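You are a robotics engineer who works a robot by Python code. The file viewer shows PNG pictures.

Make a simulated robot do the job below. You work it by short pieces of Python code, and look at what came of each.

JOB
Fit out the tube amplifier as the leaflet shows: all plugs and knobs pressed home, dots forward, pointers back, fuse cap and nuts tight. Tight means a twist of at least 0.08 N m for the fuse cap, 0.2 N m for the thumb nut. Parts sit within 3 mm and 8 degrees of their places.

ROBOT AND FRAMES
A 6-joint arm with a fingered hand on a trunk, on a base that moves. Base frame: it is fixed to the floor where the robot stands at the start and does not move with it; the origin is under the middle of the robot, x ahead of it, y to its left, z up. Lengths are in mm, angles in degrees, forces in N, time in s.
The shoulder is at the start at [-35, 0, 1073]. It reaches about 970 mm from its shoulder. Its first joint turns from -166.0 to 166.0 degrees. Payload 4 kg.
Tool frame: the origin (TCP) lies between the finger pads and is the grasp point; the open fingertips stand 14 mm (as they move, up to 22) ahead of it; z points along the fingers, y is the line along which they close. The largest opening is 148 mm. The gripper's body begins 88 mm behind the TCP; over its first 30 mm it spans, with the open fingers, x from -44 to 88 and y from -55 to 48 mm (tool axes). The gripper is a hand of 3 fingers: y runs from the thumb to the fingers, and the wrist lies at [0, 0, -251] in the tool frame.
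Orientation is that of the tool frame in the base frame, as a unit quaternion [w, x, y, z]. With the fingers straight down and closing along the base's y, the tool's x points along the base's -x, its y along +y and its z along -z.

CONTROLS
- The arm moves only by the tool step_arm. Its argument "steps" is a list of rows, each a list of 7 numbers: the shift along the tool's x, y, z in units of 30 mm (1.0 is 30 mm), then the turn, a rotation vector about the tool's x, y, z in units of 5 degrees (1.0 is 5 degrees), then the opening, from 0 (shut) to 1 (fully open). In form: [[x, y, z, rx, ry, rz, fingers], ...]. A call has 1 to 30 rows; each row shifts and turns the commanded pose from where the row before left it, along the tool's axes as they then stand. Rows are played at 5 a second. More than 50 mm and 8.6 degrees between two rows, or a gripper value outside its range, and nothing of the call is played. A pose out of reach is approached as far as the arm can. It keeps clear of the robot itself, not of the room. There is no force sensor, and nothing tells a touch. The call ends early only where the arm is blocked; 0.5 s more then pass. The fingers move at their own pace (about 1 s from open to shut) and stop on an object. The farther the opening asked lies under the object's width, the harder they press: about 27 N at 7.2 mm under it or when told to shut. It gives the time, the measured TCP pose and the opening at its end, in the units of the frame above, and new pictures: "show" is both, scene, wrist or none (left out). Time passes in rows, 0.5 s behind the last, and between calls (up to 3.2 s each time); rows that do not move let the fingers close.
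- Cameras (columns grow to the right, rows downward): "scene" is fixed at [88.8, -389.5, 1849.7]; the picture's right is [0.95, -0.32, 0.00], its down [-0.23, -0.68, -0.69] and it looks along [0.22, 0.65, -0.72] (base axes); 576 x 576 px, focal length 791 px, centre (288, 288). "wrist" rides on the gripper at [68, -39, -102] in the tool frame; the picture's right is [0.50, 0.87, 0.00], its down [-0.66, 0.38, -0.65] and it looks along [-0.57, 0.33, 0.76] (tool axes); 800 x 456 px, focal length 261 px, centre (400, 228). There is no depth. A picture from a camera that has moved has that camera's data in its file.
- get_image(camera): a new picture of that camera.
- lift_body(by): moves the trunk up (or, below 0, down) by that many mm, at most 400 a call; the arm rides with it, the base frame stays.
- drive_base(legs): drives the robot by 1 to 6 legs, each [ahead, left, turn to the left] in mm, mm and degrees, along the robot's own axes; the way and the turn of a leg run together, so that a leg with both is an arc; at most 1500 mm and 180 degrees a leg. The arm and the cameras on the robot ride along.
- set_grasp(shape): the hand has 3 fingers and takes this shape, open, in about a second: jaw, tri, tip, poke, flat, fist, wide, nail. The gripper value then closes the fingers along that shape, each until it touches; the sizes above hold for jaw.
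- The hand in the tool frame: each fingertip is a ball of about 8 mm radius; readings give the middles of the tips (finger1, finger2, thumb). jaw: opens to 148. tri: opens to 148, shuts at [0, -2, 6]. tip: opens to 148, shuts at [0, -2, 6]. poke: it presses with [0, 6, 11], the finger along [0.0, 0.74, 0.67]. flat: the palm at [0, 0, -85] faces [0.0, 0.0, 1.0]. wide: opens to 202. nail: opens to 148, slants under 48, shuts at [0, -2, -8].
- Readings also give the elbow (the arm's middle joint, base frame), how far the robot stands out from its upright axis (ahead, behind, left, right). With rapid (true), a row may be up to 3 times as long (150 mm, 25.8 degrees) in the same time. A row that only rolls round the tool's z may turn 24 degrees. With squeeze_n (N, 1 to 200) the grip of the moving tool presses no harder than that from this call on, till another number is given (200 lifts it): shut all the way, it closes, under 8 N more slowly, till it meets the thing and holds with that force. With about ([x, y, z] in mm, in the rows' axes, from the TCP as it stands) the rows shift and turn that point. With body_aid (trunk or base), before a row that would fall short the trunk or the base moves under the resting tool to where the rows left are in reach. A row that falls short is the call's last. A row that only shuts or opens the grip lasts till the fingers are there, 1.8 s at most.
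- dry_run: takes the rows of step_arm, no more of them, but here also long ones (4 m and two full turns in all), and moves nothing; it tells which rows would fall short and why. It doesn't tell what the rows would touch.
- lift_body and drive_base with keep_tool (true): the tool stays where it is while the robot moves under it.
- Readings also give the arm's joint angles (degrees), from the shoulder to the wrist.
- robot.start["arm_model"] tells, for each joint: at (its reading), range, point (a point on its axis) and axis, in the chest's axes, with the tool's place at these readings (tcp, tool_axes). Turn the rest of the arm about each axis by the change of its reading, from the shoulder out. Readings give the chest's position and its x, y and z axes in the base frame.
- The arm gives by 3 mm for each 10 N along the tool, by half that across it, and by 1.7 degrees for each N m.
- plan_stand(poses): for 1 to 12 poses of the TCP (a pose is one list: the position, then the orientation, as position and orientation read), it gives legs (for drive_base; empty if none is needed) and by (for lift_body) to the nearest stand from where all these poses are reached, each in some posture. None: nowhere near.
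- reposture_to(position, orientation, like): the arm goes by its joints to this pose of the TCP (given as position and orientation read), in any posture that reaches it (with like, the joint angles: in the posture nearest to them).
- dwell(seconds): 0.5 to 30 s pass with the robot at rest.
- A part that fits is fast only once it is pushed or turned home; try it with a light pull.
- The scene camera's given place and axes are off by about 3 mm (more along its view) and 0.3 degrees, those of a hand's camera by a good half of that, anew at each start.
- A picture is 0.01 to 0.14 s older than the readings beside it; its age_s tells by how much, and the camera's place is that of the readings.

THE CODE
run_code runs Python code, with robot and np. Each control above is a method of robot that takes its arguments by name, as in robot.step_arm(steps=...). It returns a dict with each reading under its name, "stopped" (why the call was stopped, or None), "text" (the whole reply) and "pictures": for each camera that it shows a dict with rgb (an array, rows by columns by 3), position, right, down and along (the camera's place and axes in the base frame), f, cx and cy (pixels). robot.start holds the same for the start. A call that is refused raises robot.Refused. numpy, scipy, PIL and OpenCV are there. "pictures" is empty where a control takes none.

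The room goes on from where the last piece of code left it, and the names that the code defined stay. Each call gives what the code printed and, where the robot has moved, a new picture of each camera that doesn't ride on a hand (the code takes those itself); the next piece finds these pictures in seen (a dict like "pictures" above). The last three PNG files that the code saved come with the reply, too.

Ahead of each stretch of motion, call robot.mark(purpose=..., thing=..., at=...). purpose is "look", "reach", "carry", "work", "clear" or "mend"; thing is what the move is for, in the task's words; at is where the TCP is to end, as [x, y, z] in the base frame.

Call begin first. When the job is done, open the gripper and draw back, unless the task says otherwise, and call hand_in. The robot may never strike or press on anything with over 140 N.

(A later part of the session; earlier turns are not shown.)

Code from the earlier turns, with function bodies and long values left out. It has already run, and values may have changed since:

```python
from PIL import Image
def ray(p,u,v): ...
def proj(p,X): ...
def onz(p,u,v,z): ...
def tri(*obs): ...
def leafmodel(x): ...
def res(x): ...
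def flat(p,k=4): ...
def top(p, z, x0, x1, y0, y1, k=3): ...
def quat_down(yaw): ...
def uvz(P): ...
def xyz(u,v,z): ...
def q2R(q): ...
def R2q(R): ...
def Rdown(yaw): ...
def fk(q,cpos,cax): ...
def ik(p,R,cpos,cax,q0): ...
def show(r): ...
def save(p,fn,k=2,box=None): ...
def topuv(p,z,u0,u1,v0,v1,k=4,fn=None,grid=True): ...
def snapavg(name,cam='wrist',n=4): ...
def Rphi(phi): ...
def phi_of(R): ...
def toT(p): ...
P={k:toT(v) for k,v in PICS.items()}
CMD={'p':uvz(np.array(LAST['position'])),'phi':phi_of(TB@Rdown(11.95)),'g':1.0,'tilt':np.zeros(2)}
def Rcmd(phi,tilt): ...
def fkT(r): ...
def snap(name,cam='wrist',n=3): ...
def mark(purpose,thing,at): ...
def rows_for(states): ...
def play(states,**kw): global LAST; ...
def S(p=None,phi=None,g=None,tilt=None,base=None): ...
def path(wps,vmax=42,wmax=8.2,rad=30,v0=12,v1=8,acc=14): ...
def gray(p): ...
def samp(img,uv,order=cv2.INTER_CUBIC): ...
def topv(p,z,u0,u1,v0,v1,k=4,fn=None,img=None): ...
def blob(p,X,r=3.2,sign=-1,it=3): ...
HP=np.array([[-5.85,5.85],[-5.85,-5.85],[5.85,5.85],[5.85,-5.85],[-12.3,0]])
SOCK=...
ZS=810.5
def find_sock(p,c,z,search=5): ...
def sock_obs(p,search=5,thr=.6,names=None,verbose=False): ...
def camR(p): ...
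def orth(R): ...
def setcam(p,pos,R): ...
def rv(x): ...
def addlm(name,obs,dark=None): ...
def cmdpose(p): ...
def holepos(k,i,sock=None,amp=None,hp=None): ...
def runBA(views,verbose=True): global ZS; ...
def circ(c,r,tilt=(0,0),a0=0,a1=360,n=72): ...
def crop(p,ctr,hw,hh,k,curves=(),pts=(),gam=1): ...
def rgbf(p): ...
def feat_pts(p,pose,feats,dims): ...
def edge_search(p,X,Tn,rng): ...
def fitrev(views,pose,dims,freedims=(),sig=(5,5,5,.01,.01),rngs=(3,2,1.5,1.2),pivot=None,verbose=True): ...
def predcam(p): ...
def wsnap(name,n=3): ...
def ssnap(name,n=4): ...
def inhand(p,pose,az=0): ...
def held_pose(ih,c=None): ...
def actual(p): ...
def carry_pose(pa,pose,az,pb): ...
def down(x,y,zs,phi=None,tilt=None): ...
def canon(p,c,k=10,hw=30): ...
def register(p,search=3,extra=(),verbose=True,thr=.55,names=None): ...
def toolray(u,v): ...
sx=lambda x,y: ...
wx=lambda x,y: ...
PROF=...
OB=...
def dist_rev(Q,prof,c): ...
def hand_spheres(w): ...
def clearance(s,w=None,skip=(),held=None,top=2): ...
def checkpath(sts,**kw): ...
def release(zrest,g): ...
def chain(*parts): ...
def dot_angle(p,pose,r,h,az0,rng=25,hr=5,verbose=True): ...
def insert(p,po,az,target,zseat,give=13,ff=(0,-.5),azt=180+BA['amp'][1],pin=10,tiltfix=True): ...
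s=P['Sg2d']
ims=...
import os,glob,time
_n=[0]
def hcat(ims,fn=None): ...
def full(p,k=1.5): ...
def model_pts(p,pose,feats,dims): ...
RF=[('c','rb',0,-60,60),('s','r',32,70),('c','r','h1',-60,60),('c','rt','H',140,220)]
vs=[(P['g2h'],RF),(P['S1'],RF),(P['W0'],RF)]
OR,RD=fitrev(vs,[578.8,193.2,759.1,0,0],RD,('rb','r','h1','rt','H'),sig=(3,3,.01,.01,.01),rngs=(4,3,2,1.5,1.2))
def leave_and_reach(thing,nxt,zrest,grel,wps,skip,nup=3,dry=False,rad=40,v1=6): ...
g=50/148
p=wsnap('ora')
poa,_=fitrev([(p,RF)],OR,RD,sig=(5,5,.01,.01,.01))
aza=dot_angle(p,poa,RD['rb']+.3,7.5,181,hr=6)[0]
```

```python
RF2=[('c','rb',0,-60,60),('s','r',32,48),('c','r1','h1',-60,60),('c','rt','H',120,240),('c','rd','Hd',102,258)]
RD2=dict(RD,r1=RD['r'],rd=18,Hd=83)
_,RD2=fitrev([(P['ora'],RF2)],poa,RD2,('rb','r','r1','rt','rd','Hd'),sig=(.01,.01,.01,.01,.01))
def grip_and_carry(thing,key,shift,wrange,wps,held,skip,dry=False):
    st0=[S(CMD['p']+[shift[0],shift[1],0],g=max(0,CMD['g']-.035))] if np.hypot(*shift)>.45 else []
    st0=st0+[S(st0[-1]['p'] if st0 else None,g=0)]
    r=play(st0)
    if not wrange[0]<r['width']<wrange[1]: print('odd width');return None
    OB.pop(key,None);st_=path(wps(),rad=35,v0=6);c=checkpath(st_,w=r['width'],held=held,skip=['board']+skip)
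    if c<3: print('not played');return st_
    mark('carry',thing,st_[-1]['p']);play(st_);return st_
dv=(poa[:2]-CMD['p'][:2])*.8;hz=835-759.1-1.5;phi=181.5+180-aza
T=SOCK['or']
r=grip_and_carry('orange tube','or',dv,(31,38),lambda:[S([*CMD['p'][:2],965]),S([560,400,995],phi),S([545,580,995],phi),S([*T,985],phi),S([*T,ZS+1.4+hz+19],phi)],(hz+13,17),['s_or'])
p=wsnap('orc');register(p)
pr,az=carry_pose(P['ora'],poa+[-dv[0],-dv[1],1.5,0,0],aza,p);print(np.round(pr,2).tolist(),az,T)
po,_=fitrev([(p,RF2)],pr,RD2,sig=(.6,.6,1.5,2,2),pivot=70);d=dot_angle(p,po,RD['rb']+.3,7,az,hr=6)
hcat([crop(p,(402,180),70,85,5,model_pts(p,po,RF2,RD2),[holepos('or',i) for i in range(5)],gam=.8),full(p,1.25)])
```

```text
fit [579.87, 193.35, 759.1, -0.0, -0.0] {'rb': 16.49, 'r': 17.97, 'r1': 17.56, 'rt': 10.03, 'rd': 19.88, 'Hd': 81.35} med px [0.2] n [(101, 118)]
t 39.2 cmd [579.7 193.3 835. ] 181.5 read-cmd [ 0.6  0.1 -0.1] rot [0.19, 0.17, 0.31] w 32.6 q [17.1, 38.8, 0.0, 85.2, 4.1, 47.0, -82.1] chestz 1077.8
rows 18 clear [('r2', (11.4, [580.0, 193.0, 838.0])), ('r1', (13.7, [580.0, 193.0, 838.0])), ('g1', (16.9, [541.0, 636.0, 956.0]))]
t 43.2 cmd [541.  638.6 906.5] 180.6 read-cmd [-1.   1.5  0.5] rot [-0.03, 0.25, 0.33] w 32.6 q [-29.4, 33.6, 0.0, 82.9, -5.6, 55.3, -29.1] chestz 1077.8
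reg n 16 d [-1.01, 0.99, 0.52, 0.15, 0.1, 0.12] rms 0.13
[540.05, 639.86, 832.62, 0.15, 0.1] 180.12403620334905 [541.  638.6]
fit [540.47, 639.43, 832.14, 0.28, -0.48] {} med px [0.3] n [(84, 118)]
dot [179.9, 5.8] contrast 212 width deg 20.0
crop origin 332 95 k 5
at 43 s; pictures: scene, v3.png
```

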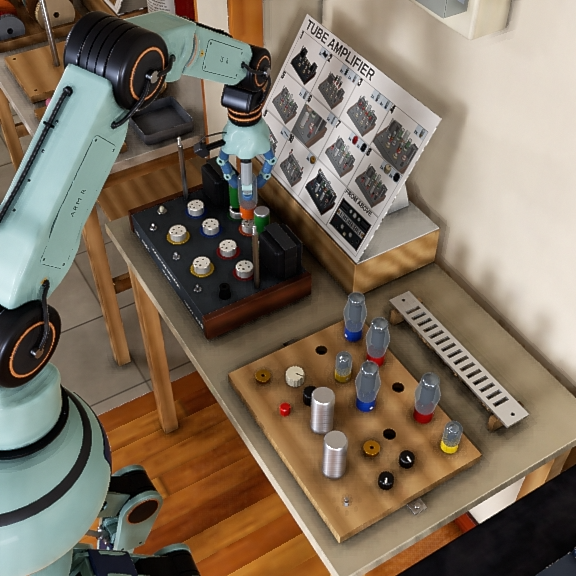

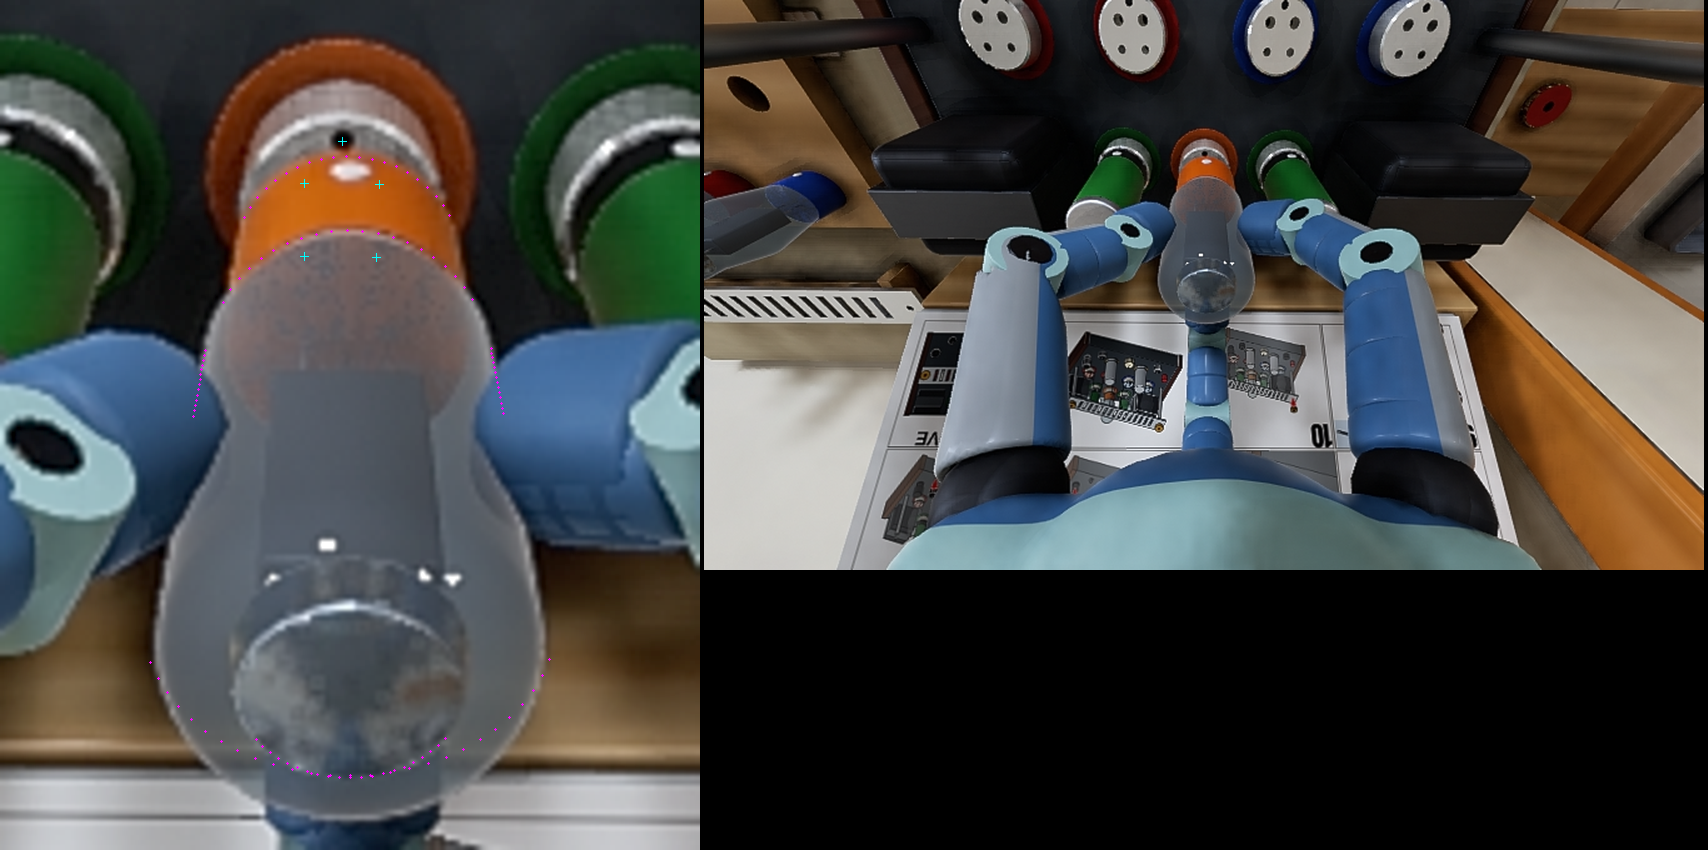

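```python
po_=po.copy();po_[0]=540.2;po_[4]=-.1
st_,zs=insert(p,po_,d[0],T,ZS+1.0,ff=(.3,-.5));checkpath(st_,w=32.6,skip=['s_or'])
mark('work','orange tube',[*T,zs]);play(st_)
p=wsnap('ord');register(p)
RF2=[('c','rb',0,-60,60),('s','r',30,38),('c','r1','h1',-60,60),('c','rt','H',120,240)]
q,_=fitrev([(p,RF2)],[*T,813,0,0],RD2,sig=(.15,.15,5,1,1));dot_angle(p,np.r_[T,ZS+1.4,0,0],RD['rb']+.3,7,180,hr=6)
s=ssnap('Sord',6)
hcat([crop(p,(402,180),60,75,5,gam=.8),crop(s,proj(s,[*T,ZS+20]),26,30,12,[circ([*T,ZS+1.4],16.4,a0=150,a1=330)],gam=.8)])
```

```text
corr [0.81, -0.85] -0.0 seat cmd z 887.1
rows 9 clear [('g1', (-0.0, [542.0, 637.0, 874.0])), ('g2', (2.6, [542.0, 637.0, 874.0]))]
t 45.3 cmd [542.1 637.3 874.1] 180.5 read-cmd [ 0.5  0.1 12. ] rot [0.24, -0.34, 0.13] w 33.3 q [-29.1, 35.4, 0.0, 83.5, -5.8, 52.5, -29.0] chestz 1078.6
reg n 16 d [-0.19, 1.26, 12.22, 0.39, 0.06, 0.1] rms 0.15
fit [541.31, 638.72, 814.07, 0.27, -0.26] {} med px [0.33] n [(84, 91)]
dot [179.3, 8.4] contrast 184 width deg 19.0
crop origin 342 105 k 5
crop origin 223 184 k 12
at 45 s; pictures: scene, v4.png
```

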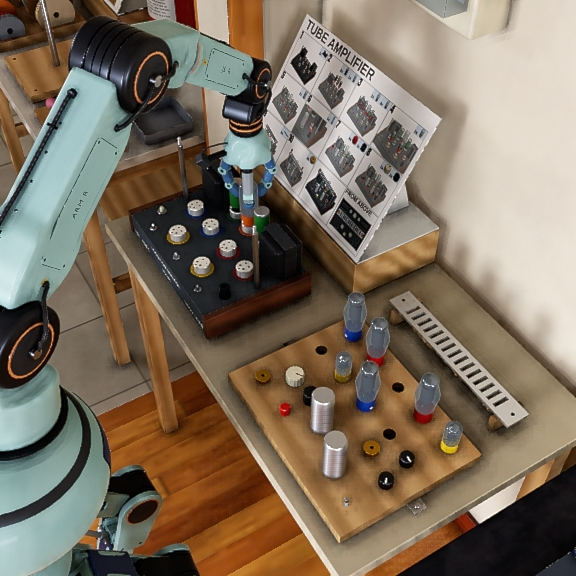

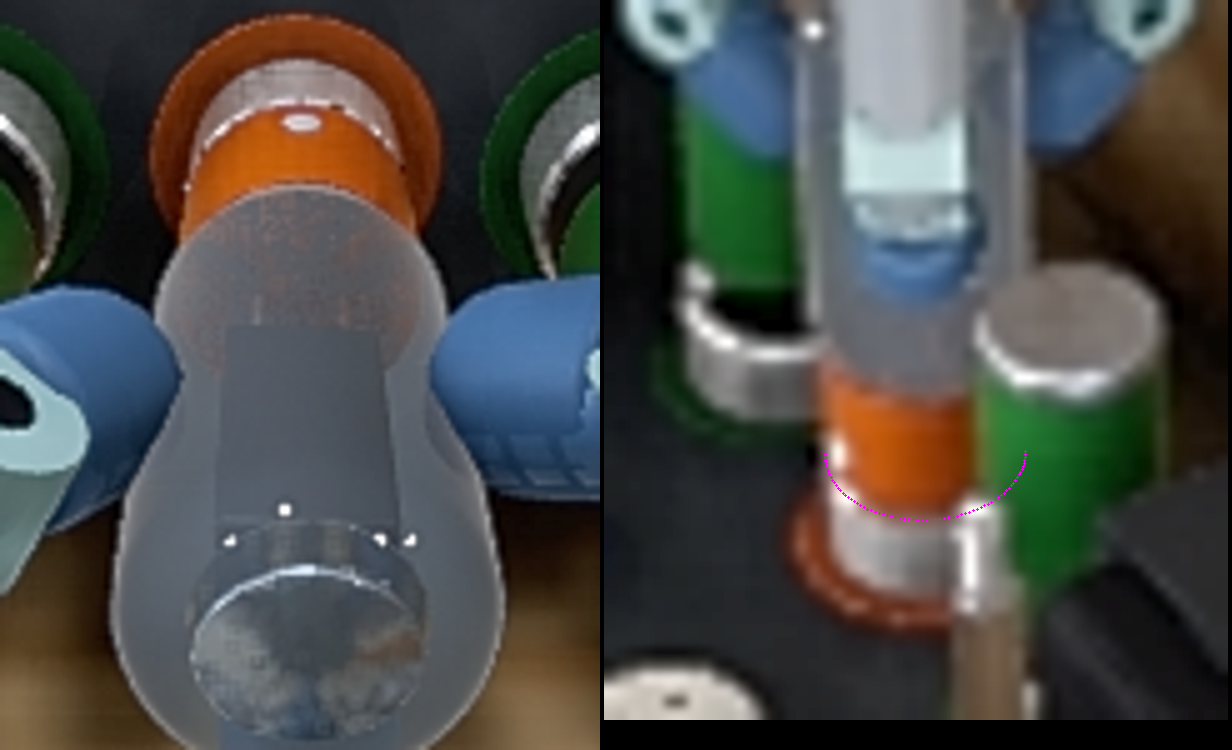

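```python
x,y,z=CMD['p']
play(down(x-.3,y-.2,z-np.array([2,3.5])))
p=wsnap('ore');register(p)
q,_=fitrev([(p,RF2)],[*T,813,0,0],RD2,sig=(.15,.15,5,1,1));dot_angle(p,np.r_[T,ZS+1.4,0,0],RD['rb']+.3,7,180,hr=6)
s2=ssnap('Sore',6)
hcat([canon(P[n],[*T,ZS],9,26) for n in('ord','ore')]+[crop(x,proj(s,[*T,ZS+10]),16,18,13,gam=.8) for x in(s,s2)])
```

```text
t 46.0 cmd [541.8 637.1 870.6] 180.5 read-cmd [ 0.6  0.2 15.1] rot [0.2, -0.44, 0.02] w 34.0 q [-29.1, 35.3, 0.0, 83.7, -5.8, 52.2, -28.9] chestz 1078.5
reg n 16 d [-0.05, 1.37, 15.26, 0.39, -0.1, 0.05] rms 0.15
fit [541.29, 638.59, 813.91, -0.07, -0.23] {} med px [0.29] n [(81, 91)]
dot [179.6, 8.3] contrast 191 width deg 18.5
crop origin 233 200 k 13
crop origin 233 200 k 13
at 46 s; pictures: scene, v5.png
```

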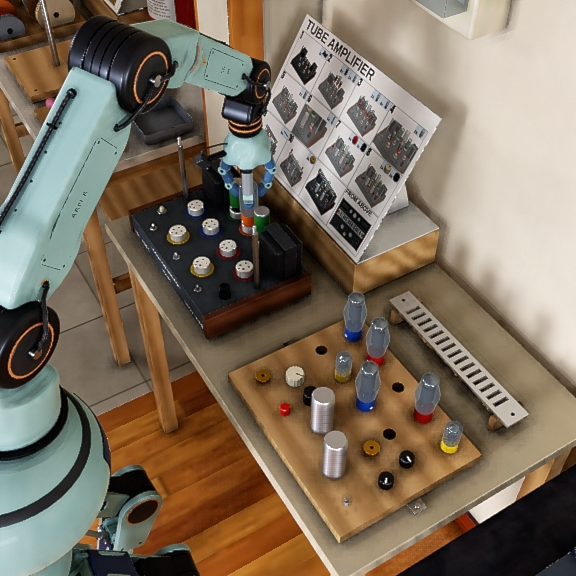

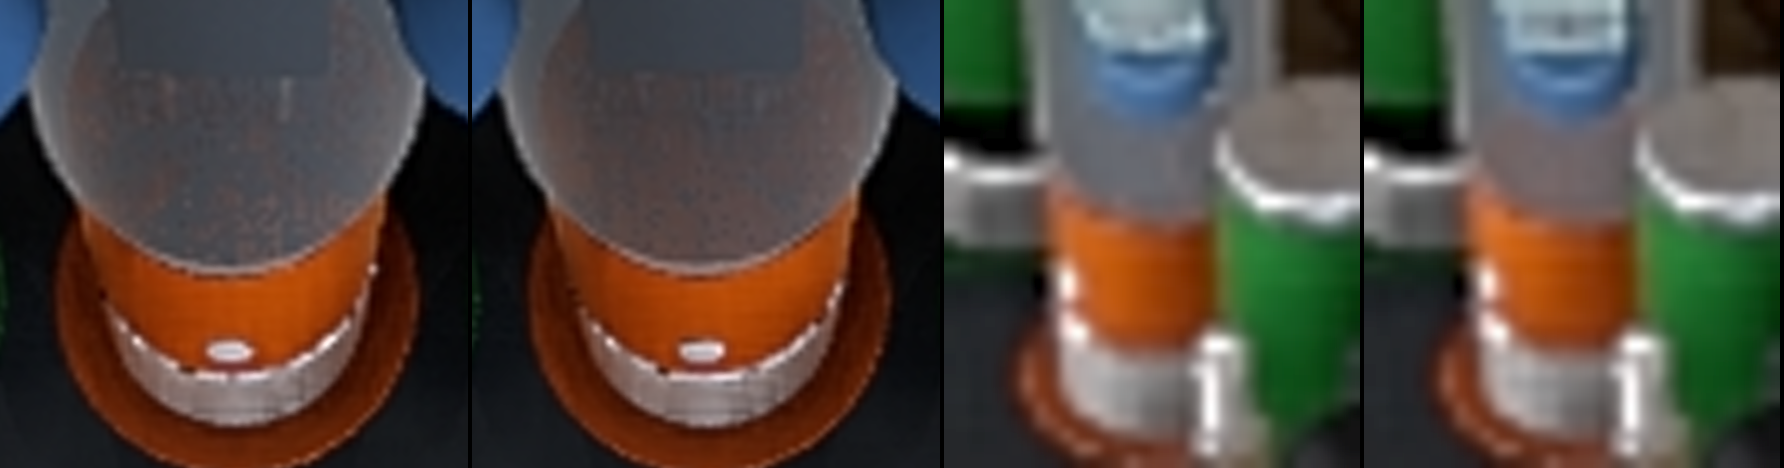

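```python
_fp=feat_pts
def feat_pts(p,pose,feats,dims):
    c=np.array(pose[:3]);Rt=rv([pose[3],pose[4],0]);cl=Rt.T@(p['position']-c);az=np.arctan2(cl[1],cl[0]);D=np.hypot(*cl[:2])
    g=lambda v:dims[v] if isinstance(v,str) else v
    A=[];Tn=[]
    for f in feats:
        if f[0]=='k':
            r0,h0,r1,h1=map(g,f[1:5]);m=(r1-r0)/(h1-h0);b=np.arccos(np.clip((r0+m*(cl[2]-h0))/D,-1,1));t=np.linspace(*(f[5] if len(f)>5 else(.12,.88)),10)
            for sg in(1,-1):
                a=az+sg*b;r=r0+(r1-r0)*t;A.append(c+np.stack([r*np.cos(a),r*np.sin(a),h0+(h1-h0)*t],-1)@Rt.T);Tn.append(np.tile([m*np.cos(a),m*np.sin(a),1.],(10,1))@Rt.T)
        else:
            a,t=_fp(p,pose,[f],dims);A.append(a);Tn.append(t)
    return np.vstack(A),np.vstack(Tn)
PD={'rb':15,'r0':15,'h0':22,'r':19,'h1':50,'rn':14,'h2':78,'rt':11.5,'H':97}
PF=[('c','rb',0,-60,60),('k','r0','h0','r','h1'),('k','r','h1','rn','h2'),('c','rt','H',120,240)]
B1=np.array([579.2,329.3,759.1,0,0]);R1=np.array([579.1,261.1,759.1,0,0]);B2=np.array([510.6,193.2,759.1,0,0]);R2=np.array([578.6,125,759.1,0,0])
for q in(B1,R1,B2,R2):
    o,dd=fitrev([(P['S1'],PF)]+([(P['W0'],PF)] if q is not R2 else []),q,PD,tuple(PD) if q is not R2 else (),sig=(1,1,.01,.01,.01),rngs=(3,2,1.5,1.2))
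ims=[]
for n,q,a,b,k in(('g1h',R1,70,50,5),('S1',B2,16,30,13),('W0',B2,30,34,11),('g2h',R2,45,60,6)):
    p=P[n];ims.append(crop(p,proj(p,q[:3]+[0,0,55]),a,b,k,[circ(q[:3]+[0,0,h],r,n=48) for r,h in((15,0),(19,50),(14,78),(14,92))],gam=.8))
hcat(ims)
dot_angle(P['g1h'],B1,15.3,8,180,hr=6);dot_angle(P['S1'],B1,15.3,8,180,hr=6);dot_angle(P['g1a'],R1,15.3,8,180,hr=6);dot_angle(P['W0'],R1,15.3,8,180,hr=6);dot_angle(P['S1'],B2,15.3,8,268,hr=6);
```

```text
fit [579.38, 329.57, 759.1, -0.0, 0.0] {'rb': 16.22, 'r0': 15.19, 'h0': 21.97, 'r': 21.36, 'h1': 58.76, 'rn': 17.06, 'h2': 78.64, 'rt': 14.67, 'H': 96.65} med px [0.14, 0.12] n [(77, 82), (68, 82)]
fit [579.23, 261.58, 759.1, 0.0, 0.0] {'rb': 15.95, 'r0': 15.02, 'h0': 22.0, 'r': 21.24, 'h1': 58.92, 'rn': 16.97, 'h2': 78.63, 'rt': 12.31, 'H': 99.61} med px [0.18, 0.17] n [(66, 82), (79, 82)]
fit [511.04, 193.78, 759.1, -0.0, 0.0] {'rb': 15.68, 'r0': 15.06, 'h0': 21.99, 'r': 21.3, 'h1': 59.65, 'rn': 16.95, 'h2': 78.67, 'rt': 13.12, 'H': 100.13} med px [0.08, 0.08] n [(81, 82), (80, 82)]
fit [578.32, 125.34, 759.1, -0.0, 0.0] {} med px [0.32] n [(71, 82)]
crop origin 202 -15 k 5
crop origin 351 354 k 13
crop origin 252 144 k 11
crop origin 435 131 k 6
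dot [171.7, 4.3] contrast 115 width deg 24.0
dot [173.0, 5.1] contrast 107 width deg 35.5
dot [176.1, 8.6] contrast 106 width deg 20.0
dot [180.2, 6.4] contrast 127 width deg 21.5
dot [272.1, 6.7] contrast 181 width deg 27.5
at 46 s; pictures: none, as the robot has not moved
```

View /workdir/runs/start0/v6.png

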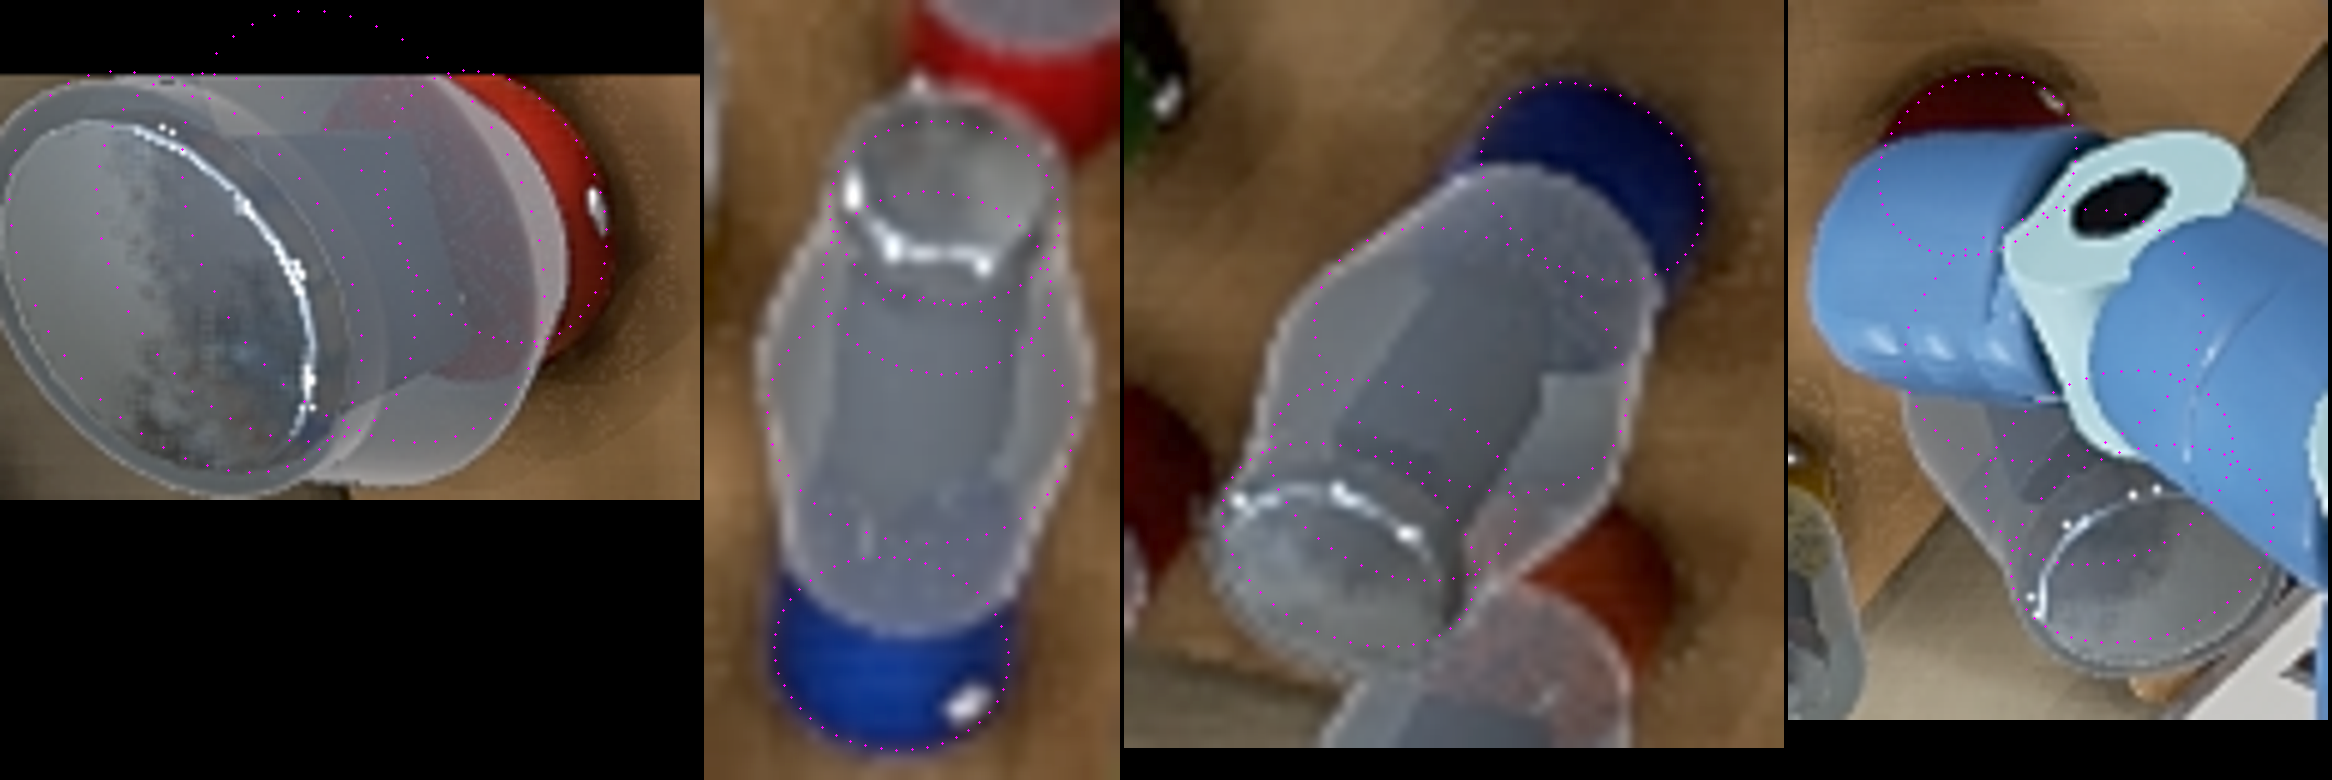

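```python
PROF['power']=[(16,0),(16,22),(21.4,59),(15.4,86),(15,98),(9,104)]
OB['or']=('rect',*SOCK['or'],ZS+1.4)
B1[:2]=579.3,329.5;R1[:2]=579.2,261.4;B2[:2]=510.8,193.6;R2[:2]=578.5,125.2
for k,q in(('b1',B1),('r1',R1),('b2',B2),('r2',R2)): OB[k]=('power',q[0],q[1],759)
dot_angle(P['g2h'],R2,16.3,7,88,hr=6)
g=45/148
go=leave_and_reach('orange tube','first red tube',886.5,45/148,lambda:[S([541.5,638,965],180),S([550,520,978],179,g),S([570,350,955],178,g),S([*R1[:2],935],178,g),S([*R1[:2],853],178,g)],['or'])
PD={'rb':16,'r0':15.1,'h0':22,'r':21.3,'h1':59,'rn':17,'h2':78.6,'rt':12.5,'H':99.8,'rc':21.3,'hc':59}
PF=[('c','rb',0,-54,54),('c','rc','hc',-54,54),('c','rt','H',102,258)]
p=wsnap('r1a');poa,PD2=fitrev([(p,PF)],R1,PD,('rc','rt'),sig=(5,5,.01,.01,.01));aza=dot_angle(p,poa,16.3,7,178,hr=6)[0]
hcat([crop(p,(402,175),70,85,5,model_pts(p,poa,PF,PD2),gam=.8)])
```

```text
dot [93.3, 10.4] contrast 86 width deg 15.5
rows 18 clear [('g1', (3.9, [542.0, 637.0, 886.0])), ('g2', (6.9, [542.0, 637.0, 886.0])), ('r1', (7.2, [579.0, 261.0, 853.0]))]
t 47.7 cmd [541.8 637.1 886.5] 180.5 read-cmd [-0.7 -0.9  2. ] rot [0.0, 0.0, 0.13] w 44.7 q [-29.1, 35.0, 0.0, 83.9, -6.0, 52.8, -28.9] chestz 1077.9
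t 51.2 cmd [579.2 261.4 853. ] 178.0 read-cmd [-1.3 -1.9  0.7] rot [0.02, 0.36, 0.32] w 44.6 q [10.4, 34.6, 0.0, 89.6, 2.3, 46.6, -70.8] chestz 1077.9
fit [580.46, 261.49, 759.1, -0.0, -0.0] {'rc': 21.14, 'rt': 12.05} med px [0.23] n [(56, 65)]
dot [181.1, 7.1] contrast 175 width deg 20.0
crop origin 332 90 k 5
at 51 s; pictures: scene, v7.png
```

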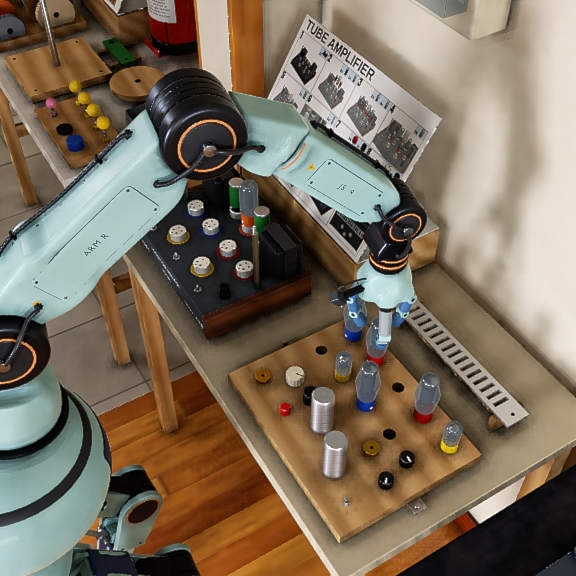

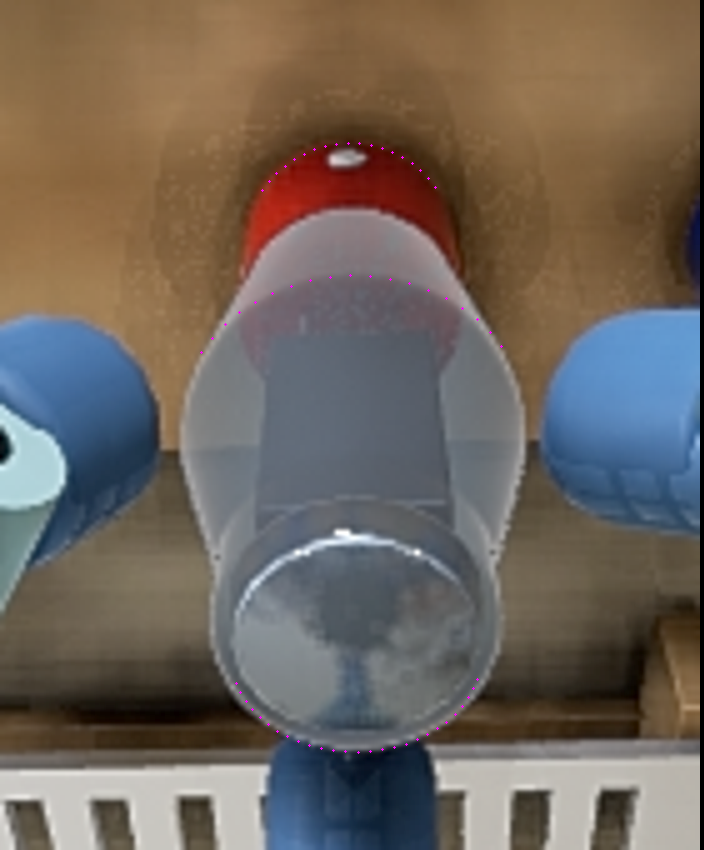

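```python
PF=[('c','rb',0,-54,54),('c','rg','hg',-54,54),('c','rc','hc',-54,54),('c','rt','H',102,258)]
PD2=dict(PD2,rg=16.2,hg=28,rt=14.6,H=95.5)
_,PD2=fitrev([(P['r1a'],PF)],poa,PD2,('rb','rg','hg','rt','H'),sig=(.01,.01,.01,.01,.01),rngs=(2,1.5,1.2,1))
def hover_measure(name,pa,poa,aza,dv,T,F,D,pivot,rdot,hdot,lift=1.0,box=(402,175,70,85)):
    p=wsnap(name);register(p)
    pr,az=carry_pose(P[pa],poa+[-dv[0],-dv[1],lift,0,0],aza,p);print('prior',np.round(pr,2).tolist(),round(az,1),'target',T)
    po,_=fitrev([(p,F)],pr,D,sig=(.5,.5,1.2,2,2),pivot=pivot);d=dot_angle(p,po,rdot,hdot,az,hr=6)
    t,R=actual(p);print('axis at grip, tool frame',np.round(R.T@(po[:3]+rv([po[3],po[4],0])@[0,0,pivot]-t),2).tolist())
    hcat([crop(p,box[:2],box[2],box[3],5,model_pts(p,po,F,D),[np.r_[T+h,ZS] for h in HP],gam=.8),full(p,1.06)]);return p,po,d[0]
dv=(poa[:2]-CMD['p'][:2])*.7;hz=853-759.1-1.;phi=178+180-aza;T=SOCK['r1']
r=grip_and_carry('first red tube','r1',dv,(25,35),lambda:[S([*CMD['p'][:2],985]),S([555,420,1010],phi),S([520,560,1010],phi),S([*T,995],phi),S([*T,ZS+1.4+hz+19],phi)],(hz+13,16),['s_r1'])
p,po,az=hover_measure('r1c','r1a',poa,aza,dv,T,PF,PD2,88,16.3,7)
```

```text
fit [580.46, 261.49, 759.1, -0.0, -0.0] {'rb': 15.82, 'rg': 15.7, 'hg': 24.48, 'rt': 13.78, 'H': 97.64} med px [0.13] n [(77, 84)]
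t 52.7 cmd [580.1 261.5 853. ] 178.0 read-cmd [0.8 0.3 1.2] rot [0.02, 0.36, 0.21] w 28.9 q [10.4, 34.7, 0.0, 89.3, 2.3, 46.7, -70.7] chestz 1077.9
rows 16 clear [('b1', (14.7, [580.0, 261.0, 856.0])), ('deck', (24.1, [473.0, 603.0, 925.0])), ('g1', (29.6, [506.0, 570.0, 1005.0]))]
t 56.4 cmd [472.9 602.9 925. ] 176.9 read-cmd [0.3 0.7 0.6] rot [-0.11, 0.04, 0.21] w 28.6 q [-29.8, 21.9, 0.0, 101.1, -6.4, 48.7, -24.2] chestz 1077.9
reg n 20 d [-0.51, 0.23, 0.12, 0.11, 0.08, 0.25] rms 0.14
prior [472.64, 603.28, 832.22, 0.11, 0.08] 180.3 target [472.9 602.9]
fit [472.1, 602.9, 831.46, -0.34, 0.34] {} med px [0.09] n [(78, 84)]
dot [179.5, 6.8] contrast 232 width deg 19.5
axis at grip, tool frame [-0.02, 0.41, 5.66]
crop origin 332 90 k 5
at 56 s; pictures: scene, v8.png
```

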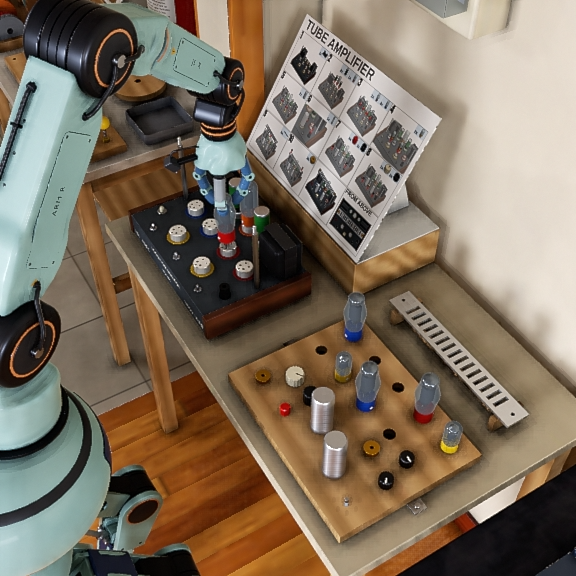

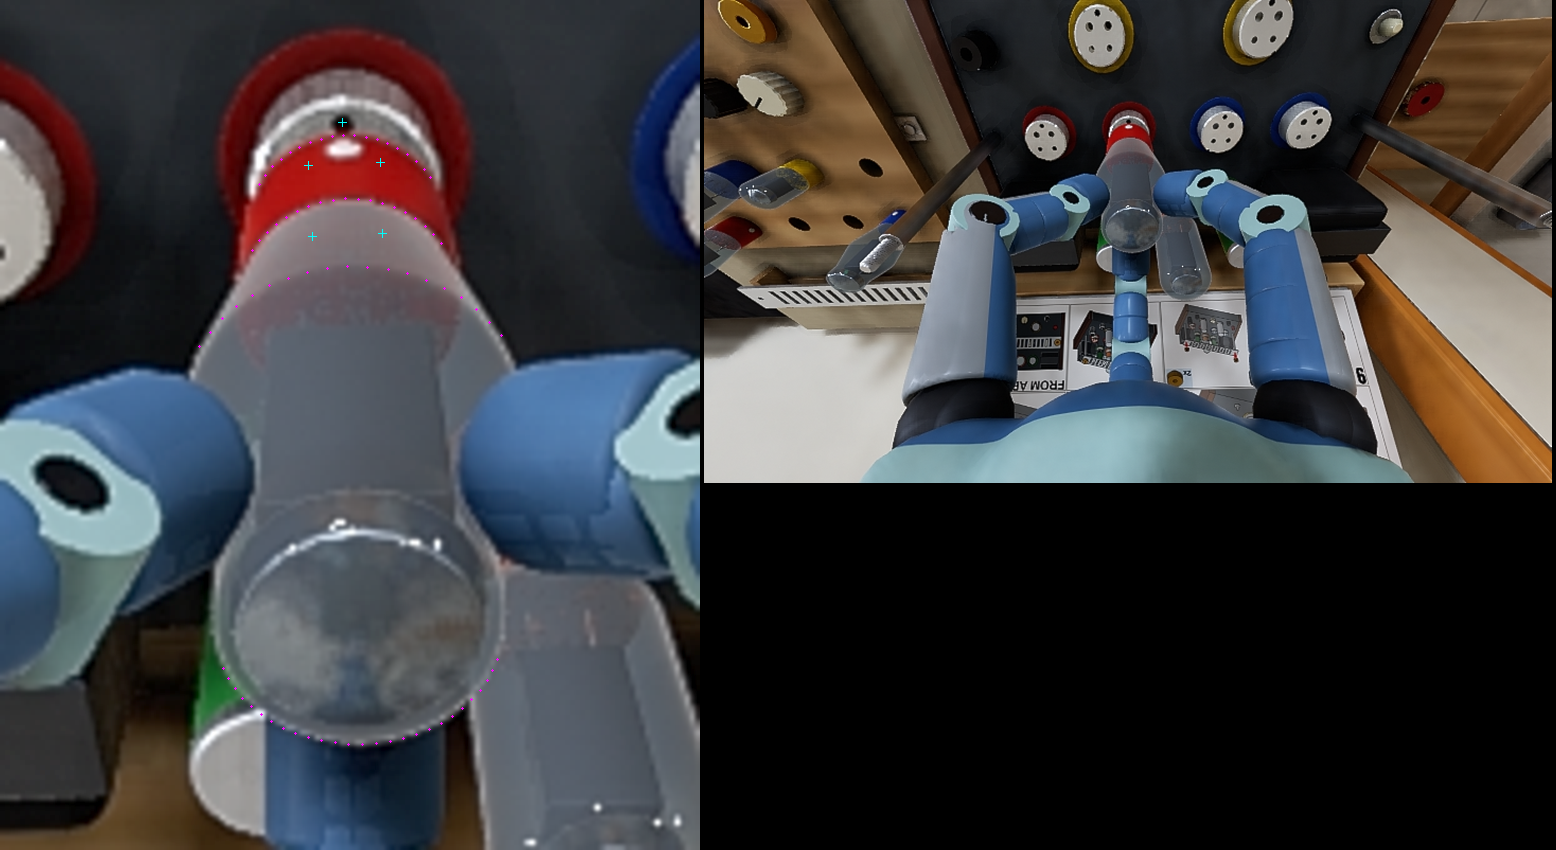

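```python
def press_check(thing,name,p,po,az,T,F,D,rdot,hdot,give=15,ff=(0,-.6),zoff=1.4):
    st_,zs=insert(p,po,az,T,ZS+zoff,give=give,ff=ff)
    mark('work',thing,[*T,zs]);play(st_)
    p=wsnap(name);register(p);zact=CMD['p'][2]+p['d'][2]
    print('hand z',round(zact,1),'rigid seat at',round(zs+P[name[:-1]+'c']['d'][2],1))
    q,_=fitrev([(p,F)],[*T,ZS+zoff,0,0],D,sig=(.25,.25,5,1,1));dot_angle(p,np.r_[T,ZS+zoff,0,0],rdot,hdot,180,hr=6)
    s=ssnap('S'+name,4)
    hcat([canon(p,[*T,ZS],8,26),crop(s,proj(s,[*T,ZS+10]),16,16,13,gam=.8)]);return p,zact
p,zact=press_check('first red tube','r1d',p,po,az,T,PF,PD2,16.3,7)
```

```text
corr [0.84, -0.02] 0.4 seat cmd z 906.6
t 58.4 cmd [473.7 602.1 891.6] 177.3 read-cmd [-0.5 -0.2 13.3] rot [0.38, -0.28, -0.14] w 30.6 q [-29.4, 23.9, 0.0, 101.8, -6.5, 45.8, -24.2] chestz 1077.6
reg n 20 d [-0.1, 0.09, 13.75, 0.4, -0.15, -0.13] rms 0.18
hand z 905.4 rigid seat at 906.8
fit [473.02, 602.84, 813.68, 0.04, 0.37] {} med px [0.09] n [(81, 84)]
dot [180.1, 8.1] contrast 230 width deg 20.0
crop origin 211 225 k 13
at 58 s; pictures: scene, v9.png
```

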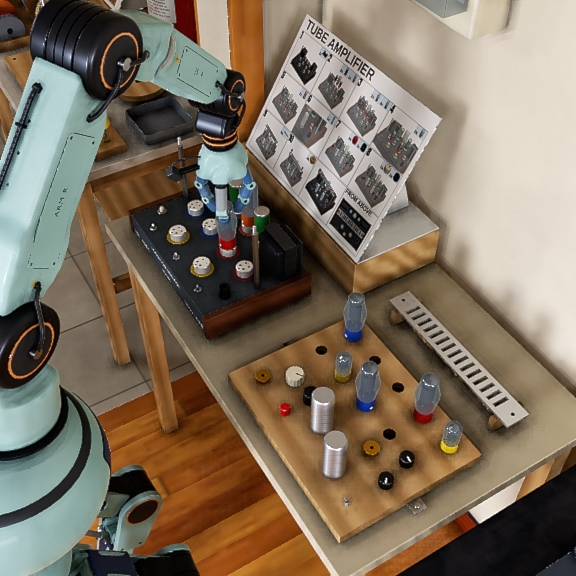

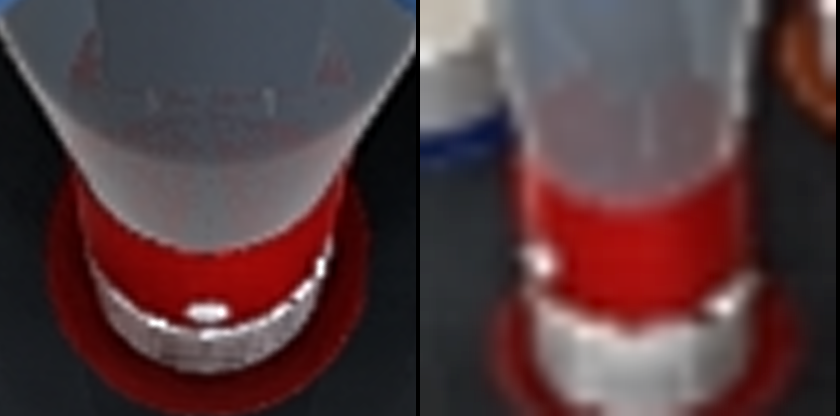

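```python
OB['r1']=('power',*SOCK['r1'],ZS+1.4)
g=44/148;R2[:2]=578.9,125.3
print(clearance(S([*SOCK['r2'],906],168,42/148)))
go=leave_and_reach('first red tube','second red tube',906,42/148,lambda:[S([473.3,602.5,980],175),S([500,480,985],155,g),S([560,220,950],100,g),S([*R2[:2],930],80,g),S([*R2[:2],853],80,g)],['r1'])
def pregrasp(name,pose,F,D,az0,rdot,hdot,box=(402,175,70,85),rng=30):
    p=wsnap(name);po,_=fitrev([(p,F)],pose,D,sig=(5,5,.01,.01,.01));az=dot_angle(p,po,rdot,hdot,az0,rng=rng,hr=6)[0] if az0 is not None else None
    return p,po,az
p,poa,aza=pregrasp('r2a',R2,PF,PD2,91,16.3,7)
hcat([crop(p,(402,175),70,85,4,model_pts(p,poa,PF,PD2),gam=.8)])
```

```text
[(3.8, 'r1'), (16.9, 'postR')]
rows 21 clear [('r2', (6.4, [579.0, 125.0, 853.0])), ('or', (22.6, [474.0, 602.0, 906.0])), ('postR', (22.6, [492.0, 516.0, 983.0]))]
t 60.1 cmd [473.7 602.1 906. ] 177.3 read-cmd [-0.3  0.9  0.4] rot [0.06, -0.15, -0.14] w 40.0 q [-29.4, 23.6, 0.0, 101.9, -6.6, 46.2, -24.2] chestz 1077.0
t 64.3 cmd [578.9 125.3 853. ] 80.0 read-cmd [ 2.1 -1.7  0.9] rot [0.07, 0.15, 0.11] w 44.0 q [23.4, 40.6, 0.0, 78.5, 4.9, 52.1, 13.1] chestz 1077.0
fit [576.76, 125.31, 759.1, 0.0, 0.0] {} med px [0.29] n [(78, 84)]
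dot [90.9, 7.4] contrast 67 width deg 18.5
crop origin 332 90 k 4
at 64 s; pictures: scene, v10.png
```

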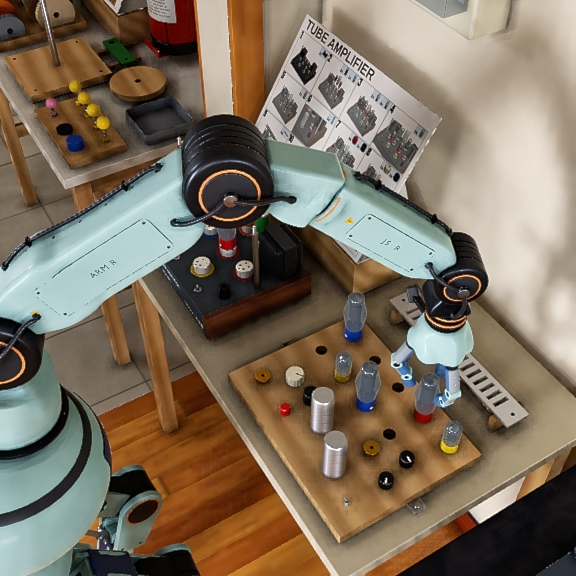

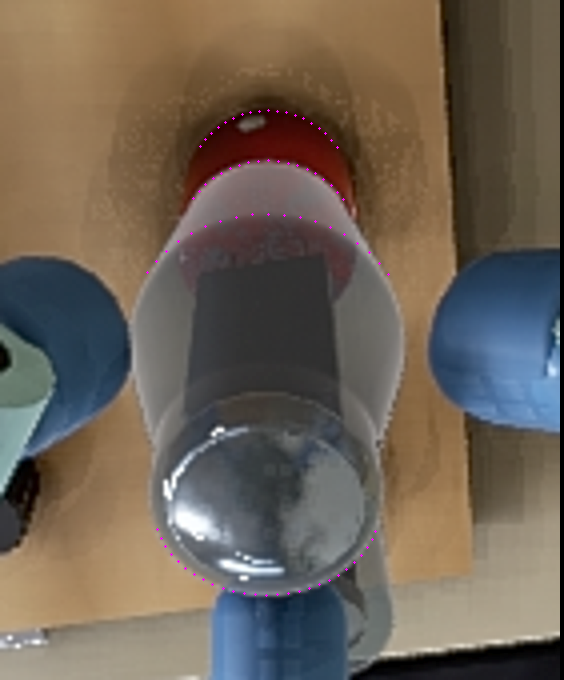

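```python
for ph in(168,174,180,186,192): print(ph,clearance(S([*SOCK['r2'],906],ph,40/148)))
def grip_and_carry(thing,key,shift,wrange,wps,held,skip,phi=None,gclose=0,v0=6,**kw):
    st0=[S(CMD['p']+[shift[0],shift[1],0],phi,g=max(0,CMD['g']-.035))] if np.hypot(*shift)>.45 or phi is not None else []
    st0=st0+[S(g=gclose,base=st0[-1] if st0 else None)]
    r=play(st0,**kw)
    if not wrange[0]<r['width']<wrange[1]: print('odd width');return None
    OB.pop(key,None);st_=path(wps(),rad=35,v0=v0);c=checkpath(st_,w=r['width'],held=held,skip=['board']+skip)
    if c<3: print('not played');return None
    mark('carry',thing,st_[-1]['p']);play(st_);return st_
dv=(poa[:2]-CMD['p'][:2])*.9;pg=88;phi=pg+180-aza;T=SOCK['r2']
r=grip_and_carry('second red tube','r2',dv,(25,35),lambda:[S([*CMD['p'][:2],975],92),S([560,330,1020],140),S([535,480,1030],165),S([505,537,1030],phi),S([*T,1010],phi),S([*T,ZS+1.4+hz+19],phi)],(hz+13,20),['s_r2'],phi=pg)
if r:
    p,po,az=hover_measure('r2c','r2a',poa,aza-8,dv,T,PF,PD2,88,16.3,7)
```

```text
168 [(4.4, 'r1'), (16.8, 'postR')]
174 [(7.9, 'r1'), (12.7, 'postR')]
180 [(8.2, 'postR'), (11.8, 'r1')]
186 [(3.4, 'postR'), (16.0, 'r1')]
192 [(-1.4, 'postR'), (20.3, 'r1')]
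t 65.4 cmd [577.  125.3 853. ] 88.0 read-cmd [1.3 1.1 0.3] rot [0.11, 0.04, 0.15] w 29.5 q [23.5, 40.3, 0.0, 79.0, 5.0, 51.8, 4.9] chestz 1077.0
rows 19 clear [('postR', (10.4, [473.0, 537.0, 925.0])), ('r1', (20.0, [473.0, 537.0, 925.0])), ('trR2', (20.2, [473.0, 537.0, 946.0]))]
t 69.6 cmd [472.8 536.9 925. ] 177.1 read-cmd [ 0.  -0.8  0.3] rot [-0.06, 0.15, -0.28] w 28.6 q [-22.5, 18.2, 0.0, 106.8, -5.1, 46.4, -31.8] chestz 1077.0
reg n 12 d [-0.3, 0.18, -0.28, 0.01, 0.02, -0.24] rms 0.16
prior [472.5, 536.9, 831.82, 0.01, 0.02] 179.8 target [472.8 536.9]
fit [471.96, 536.78, 832.75, -0.61, 0.69] {} med px [0.25] n [(46, 84)]
dot [178.0, 7.2] contrast 214 width deg 20.5
axis at grip, tool frame [-0.1, 0.8, 3.98]
crop origin 332 90 k 5
at 70 s; pictures: scene, v11.png
```

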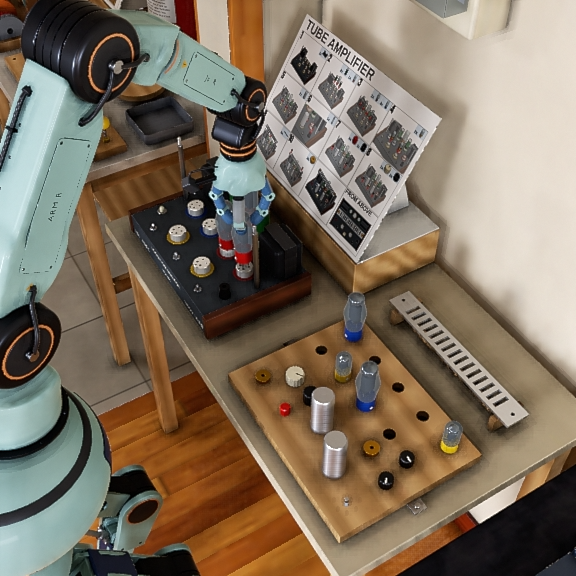

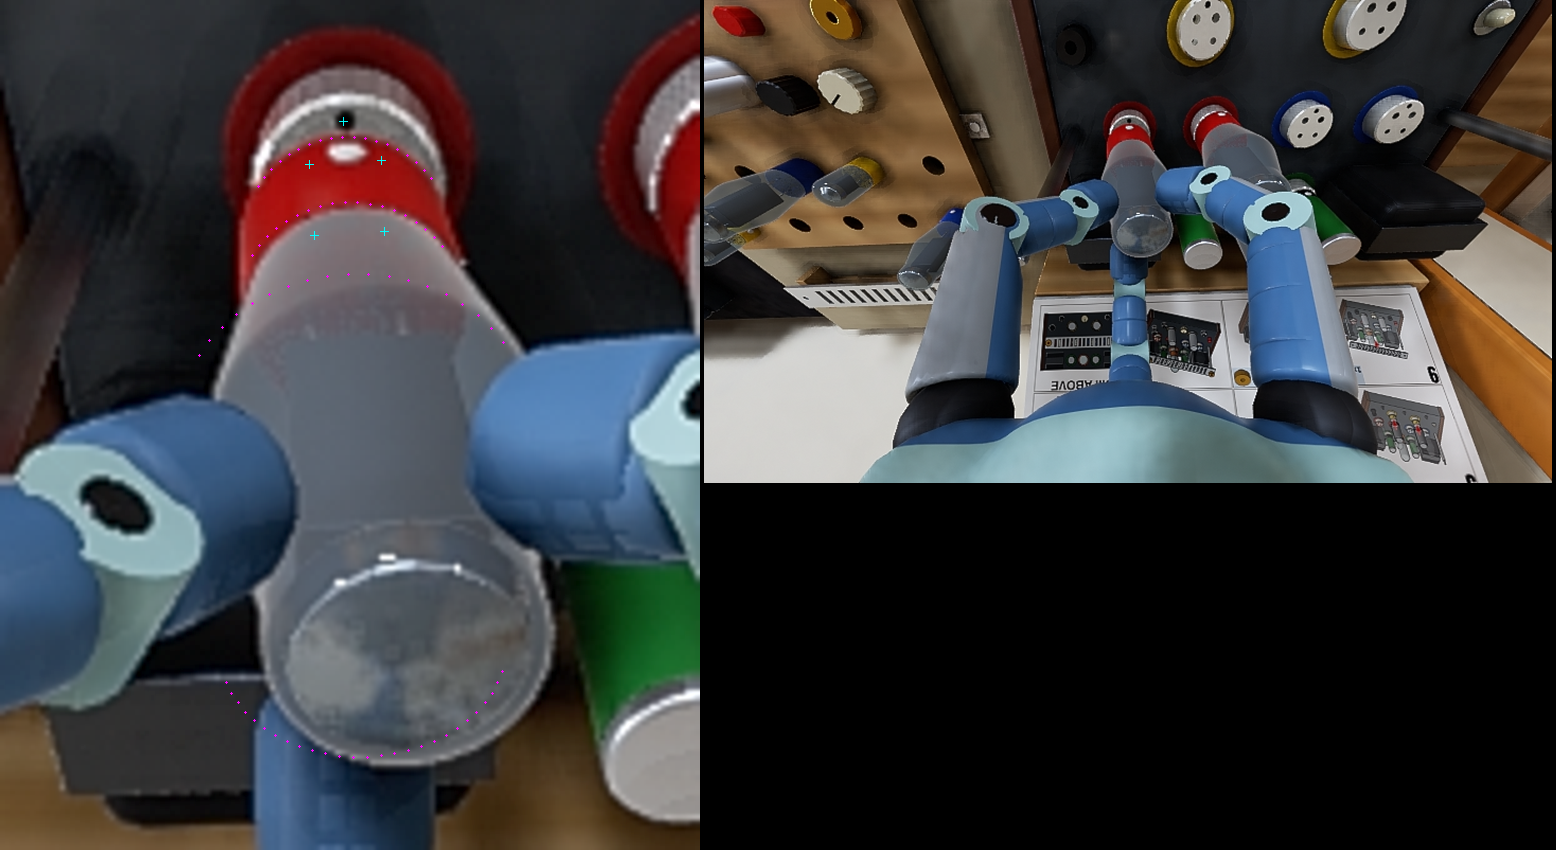

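```python
print(p['tips'],P['r1c']['tips'])
def fit_held(p,pr,F,D,pivot,verbose=True):
    """coarse search over the shift at the grip, then a fine fit"""
    best=[]
    for du in(-3,0,3):
        for dw in(-3,0,3):
            q=np.array(pr,float);q[3]-=np.degrees(dw/pivot);q[4]+=np.degrees(du/pivot)
            o,_=fitrev([(p,F)],q,D,sig=(1.5,1.5,1.2,3,3),pivot=None,rngs=(4,2.5,1.5),verbose=False)
            X,Tn=feat_pts(p,o,F,D);e,n,ok=edge_search(p,X,Tn,1.2);best.append((float((ok&(np.abs(((proj(p,X)-e)*n).sum(1))<.5)).mean()),o))
    sc,o=max(best,key=lambda b:b[0]);q=o.copy();q[2]=pr[2]
    o,_=fitrev([(p,F)],q,D,sig=(3,3,1.0,4,4),rngs=(2,1.5,1.2,1.2),verbose=verbose);return o
pr,_=carry_pose(P['r2a'],poa+[-dv[0],-dv[1],.6,0,0],aza-8,p)
po=fit_held(p,pr,PF,PD2,88);az=dot_angle(p,po,16.3,7,180,hr=6)[0]
t,R=actual(p);print(R.T@(po[:3]+rv([po[3],po[4],0])@[0,0,88]-t))
s=ssnap('Sr2c',6)
SF=[('c','rb',0,-60,30),('s','rb',3,20)]
po2,_=fitrev([(p,PF),(s,[('c','rb',0,-60,20),('s','rb',3,20,(-1,))])],po,PD2,sig=(3,3,1.5,4,4),rngs=(1.5,1.2,1.2))
hcat([crop(p,(402,175),70,85,5,model_pts(p,po,PF,PD2),gam=.8),crop(s,proj(s,po[:3]+[0,0,40]),22,35,12,[circ(po[:3]+rv([po[3],po[4],0])@[0,0,h],r,po[3:]) for r,h in((15.8,0),(21.2,59))],gam=.8)])
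```

```text
[[ 19.8  10.8   4.9]
 [-19.1  11.9   4.3]
 [ -0.4 -15.2   4.5]] [[ 17.9  11.2   5. ]
 [-17.    9.8   4.4]
 [ -0.5 -19.9   5.3]]
fit [471.96, 536.36, 832.29, -3.57, 2.14] {} med px [0.09] n [(77, 84)]
dot [177.8, 6.8] contrast 213 width deg 20.5
[0.3 5.5 4.7]
fit [471.94, 536.42, 832.6, -3.53, 1.97] {} med px [0.17, 0.43] n [(77, 84), (27, 28)]
crop origin 332 90 k 5
crop origin 220 207 k 12
at 70 s; pictures: v12.png
```

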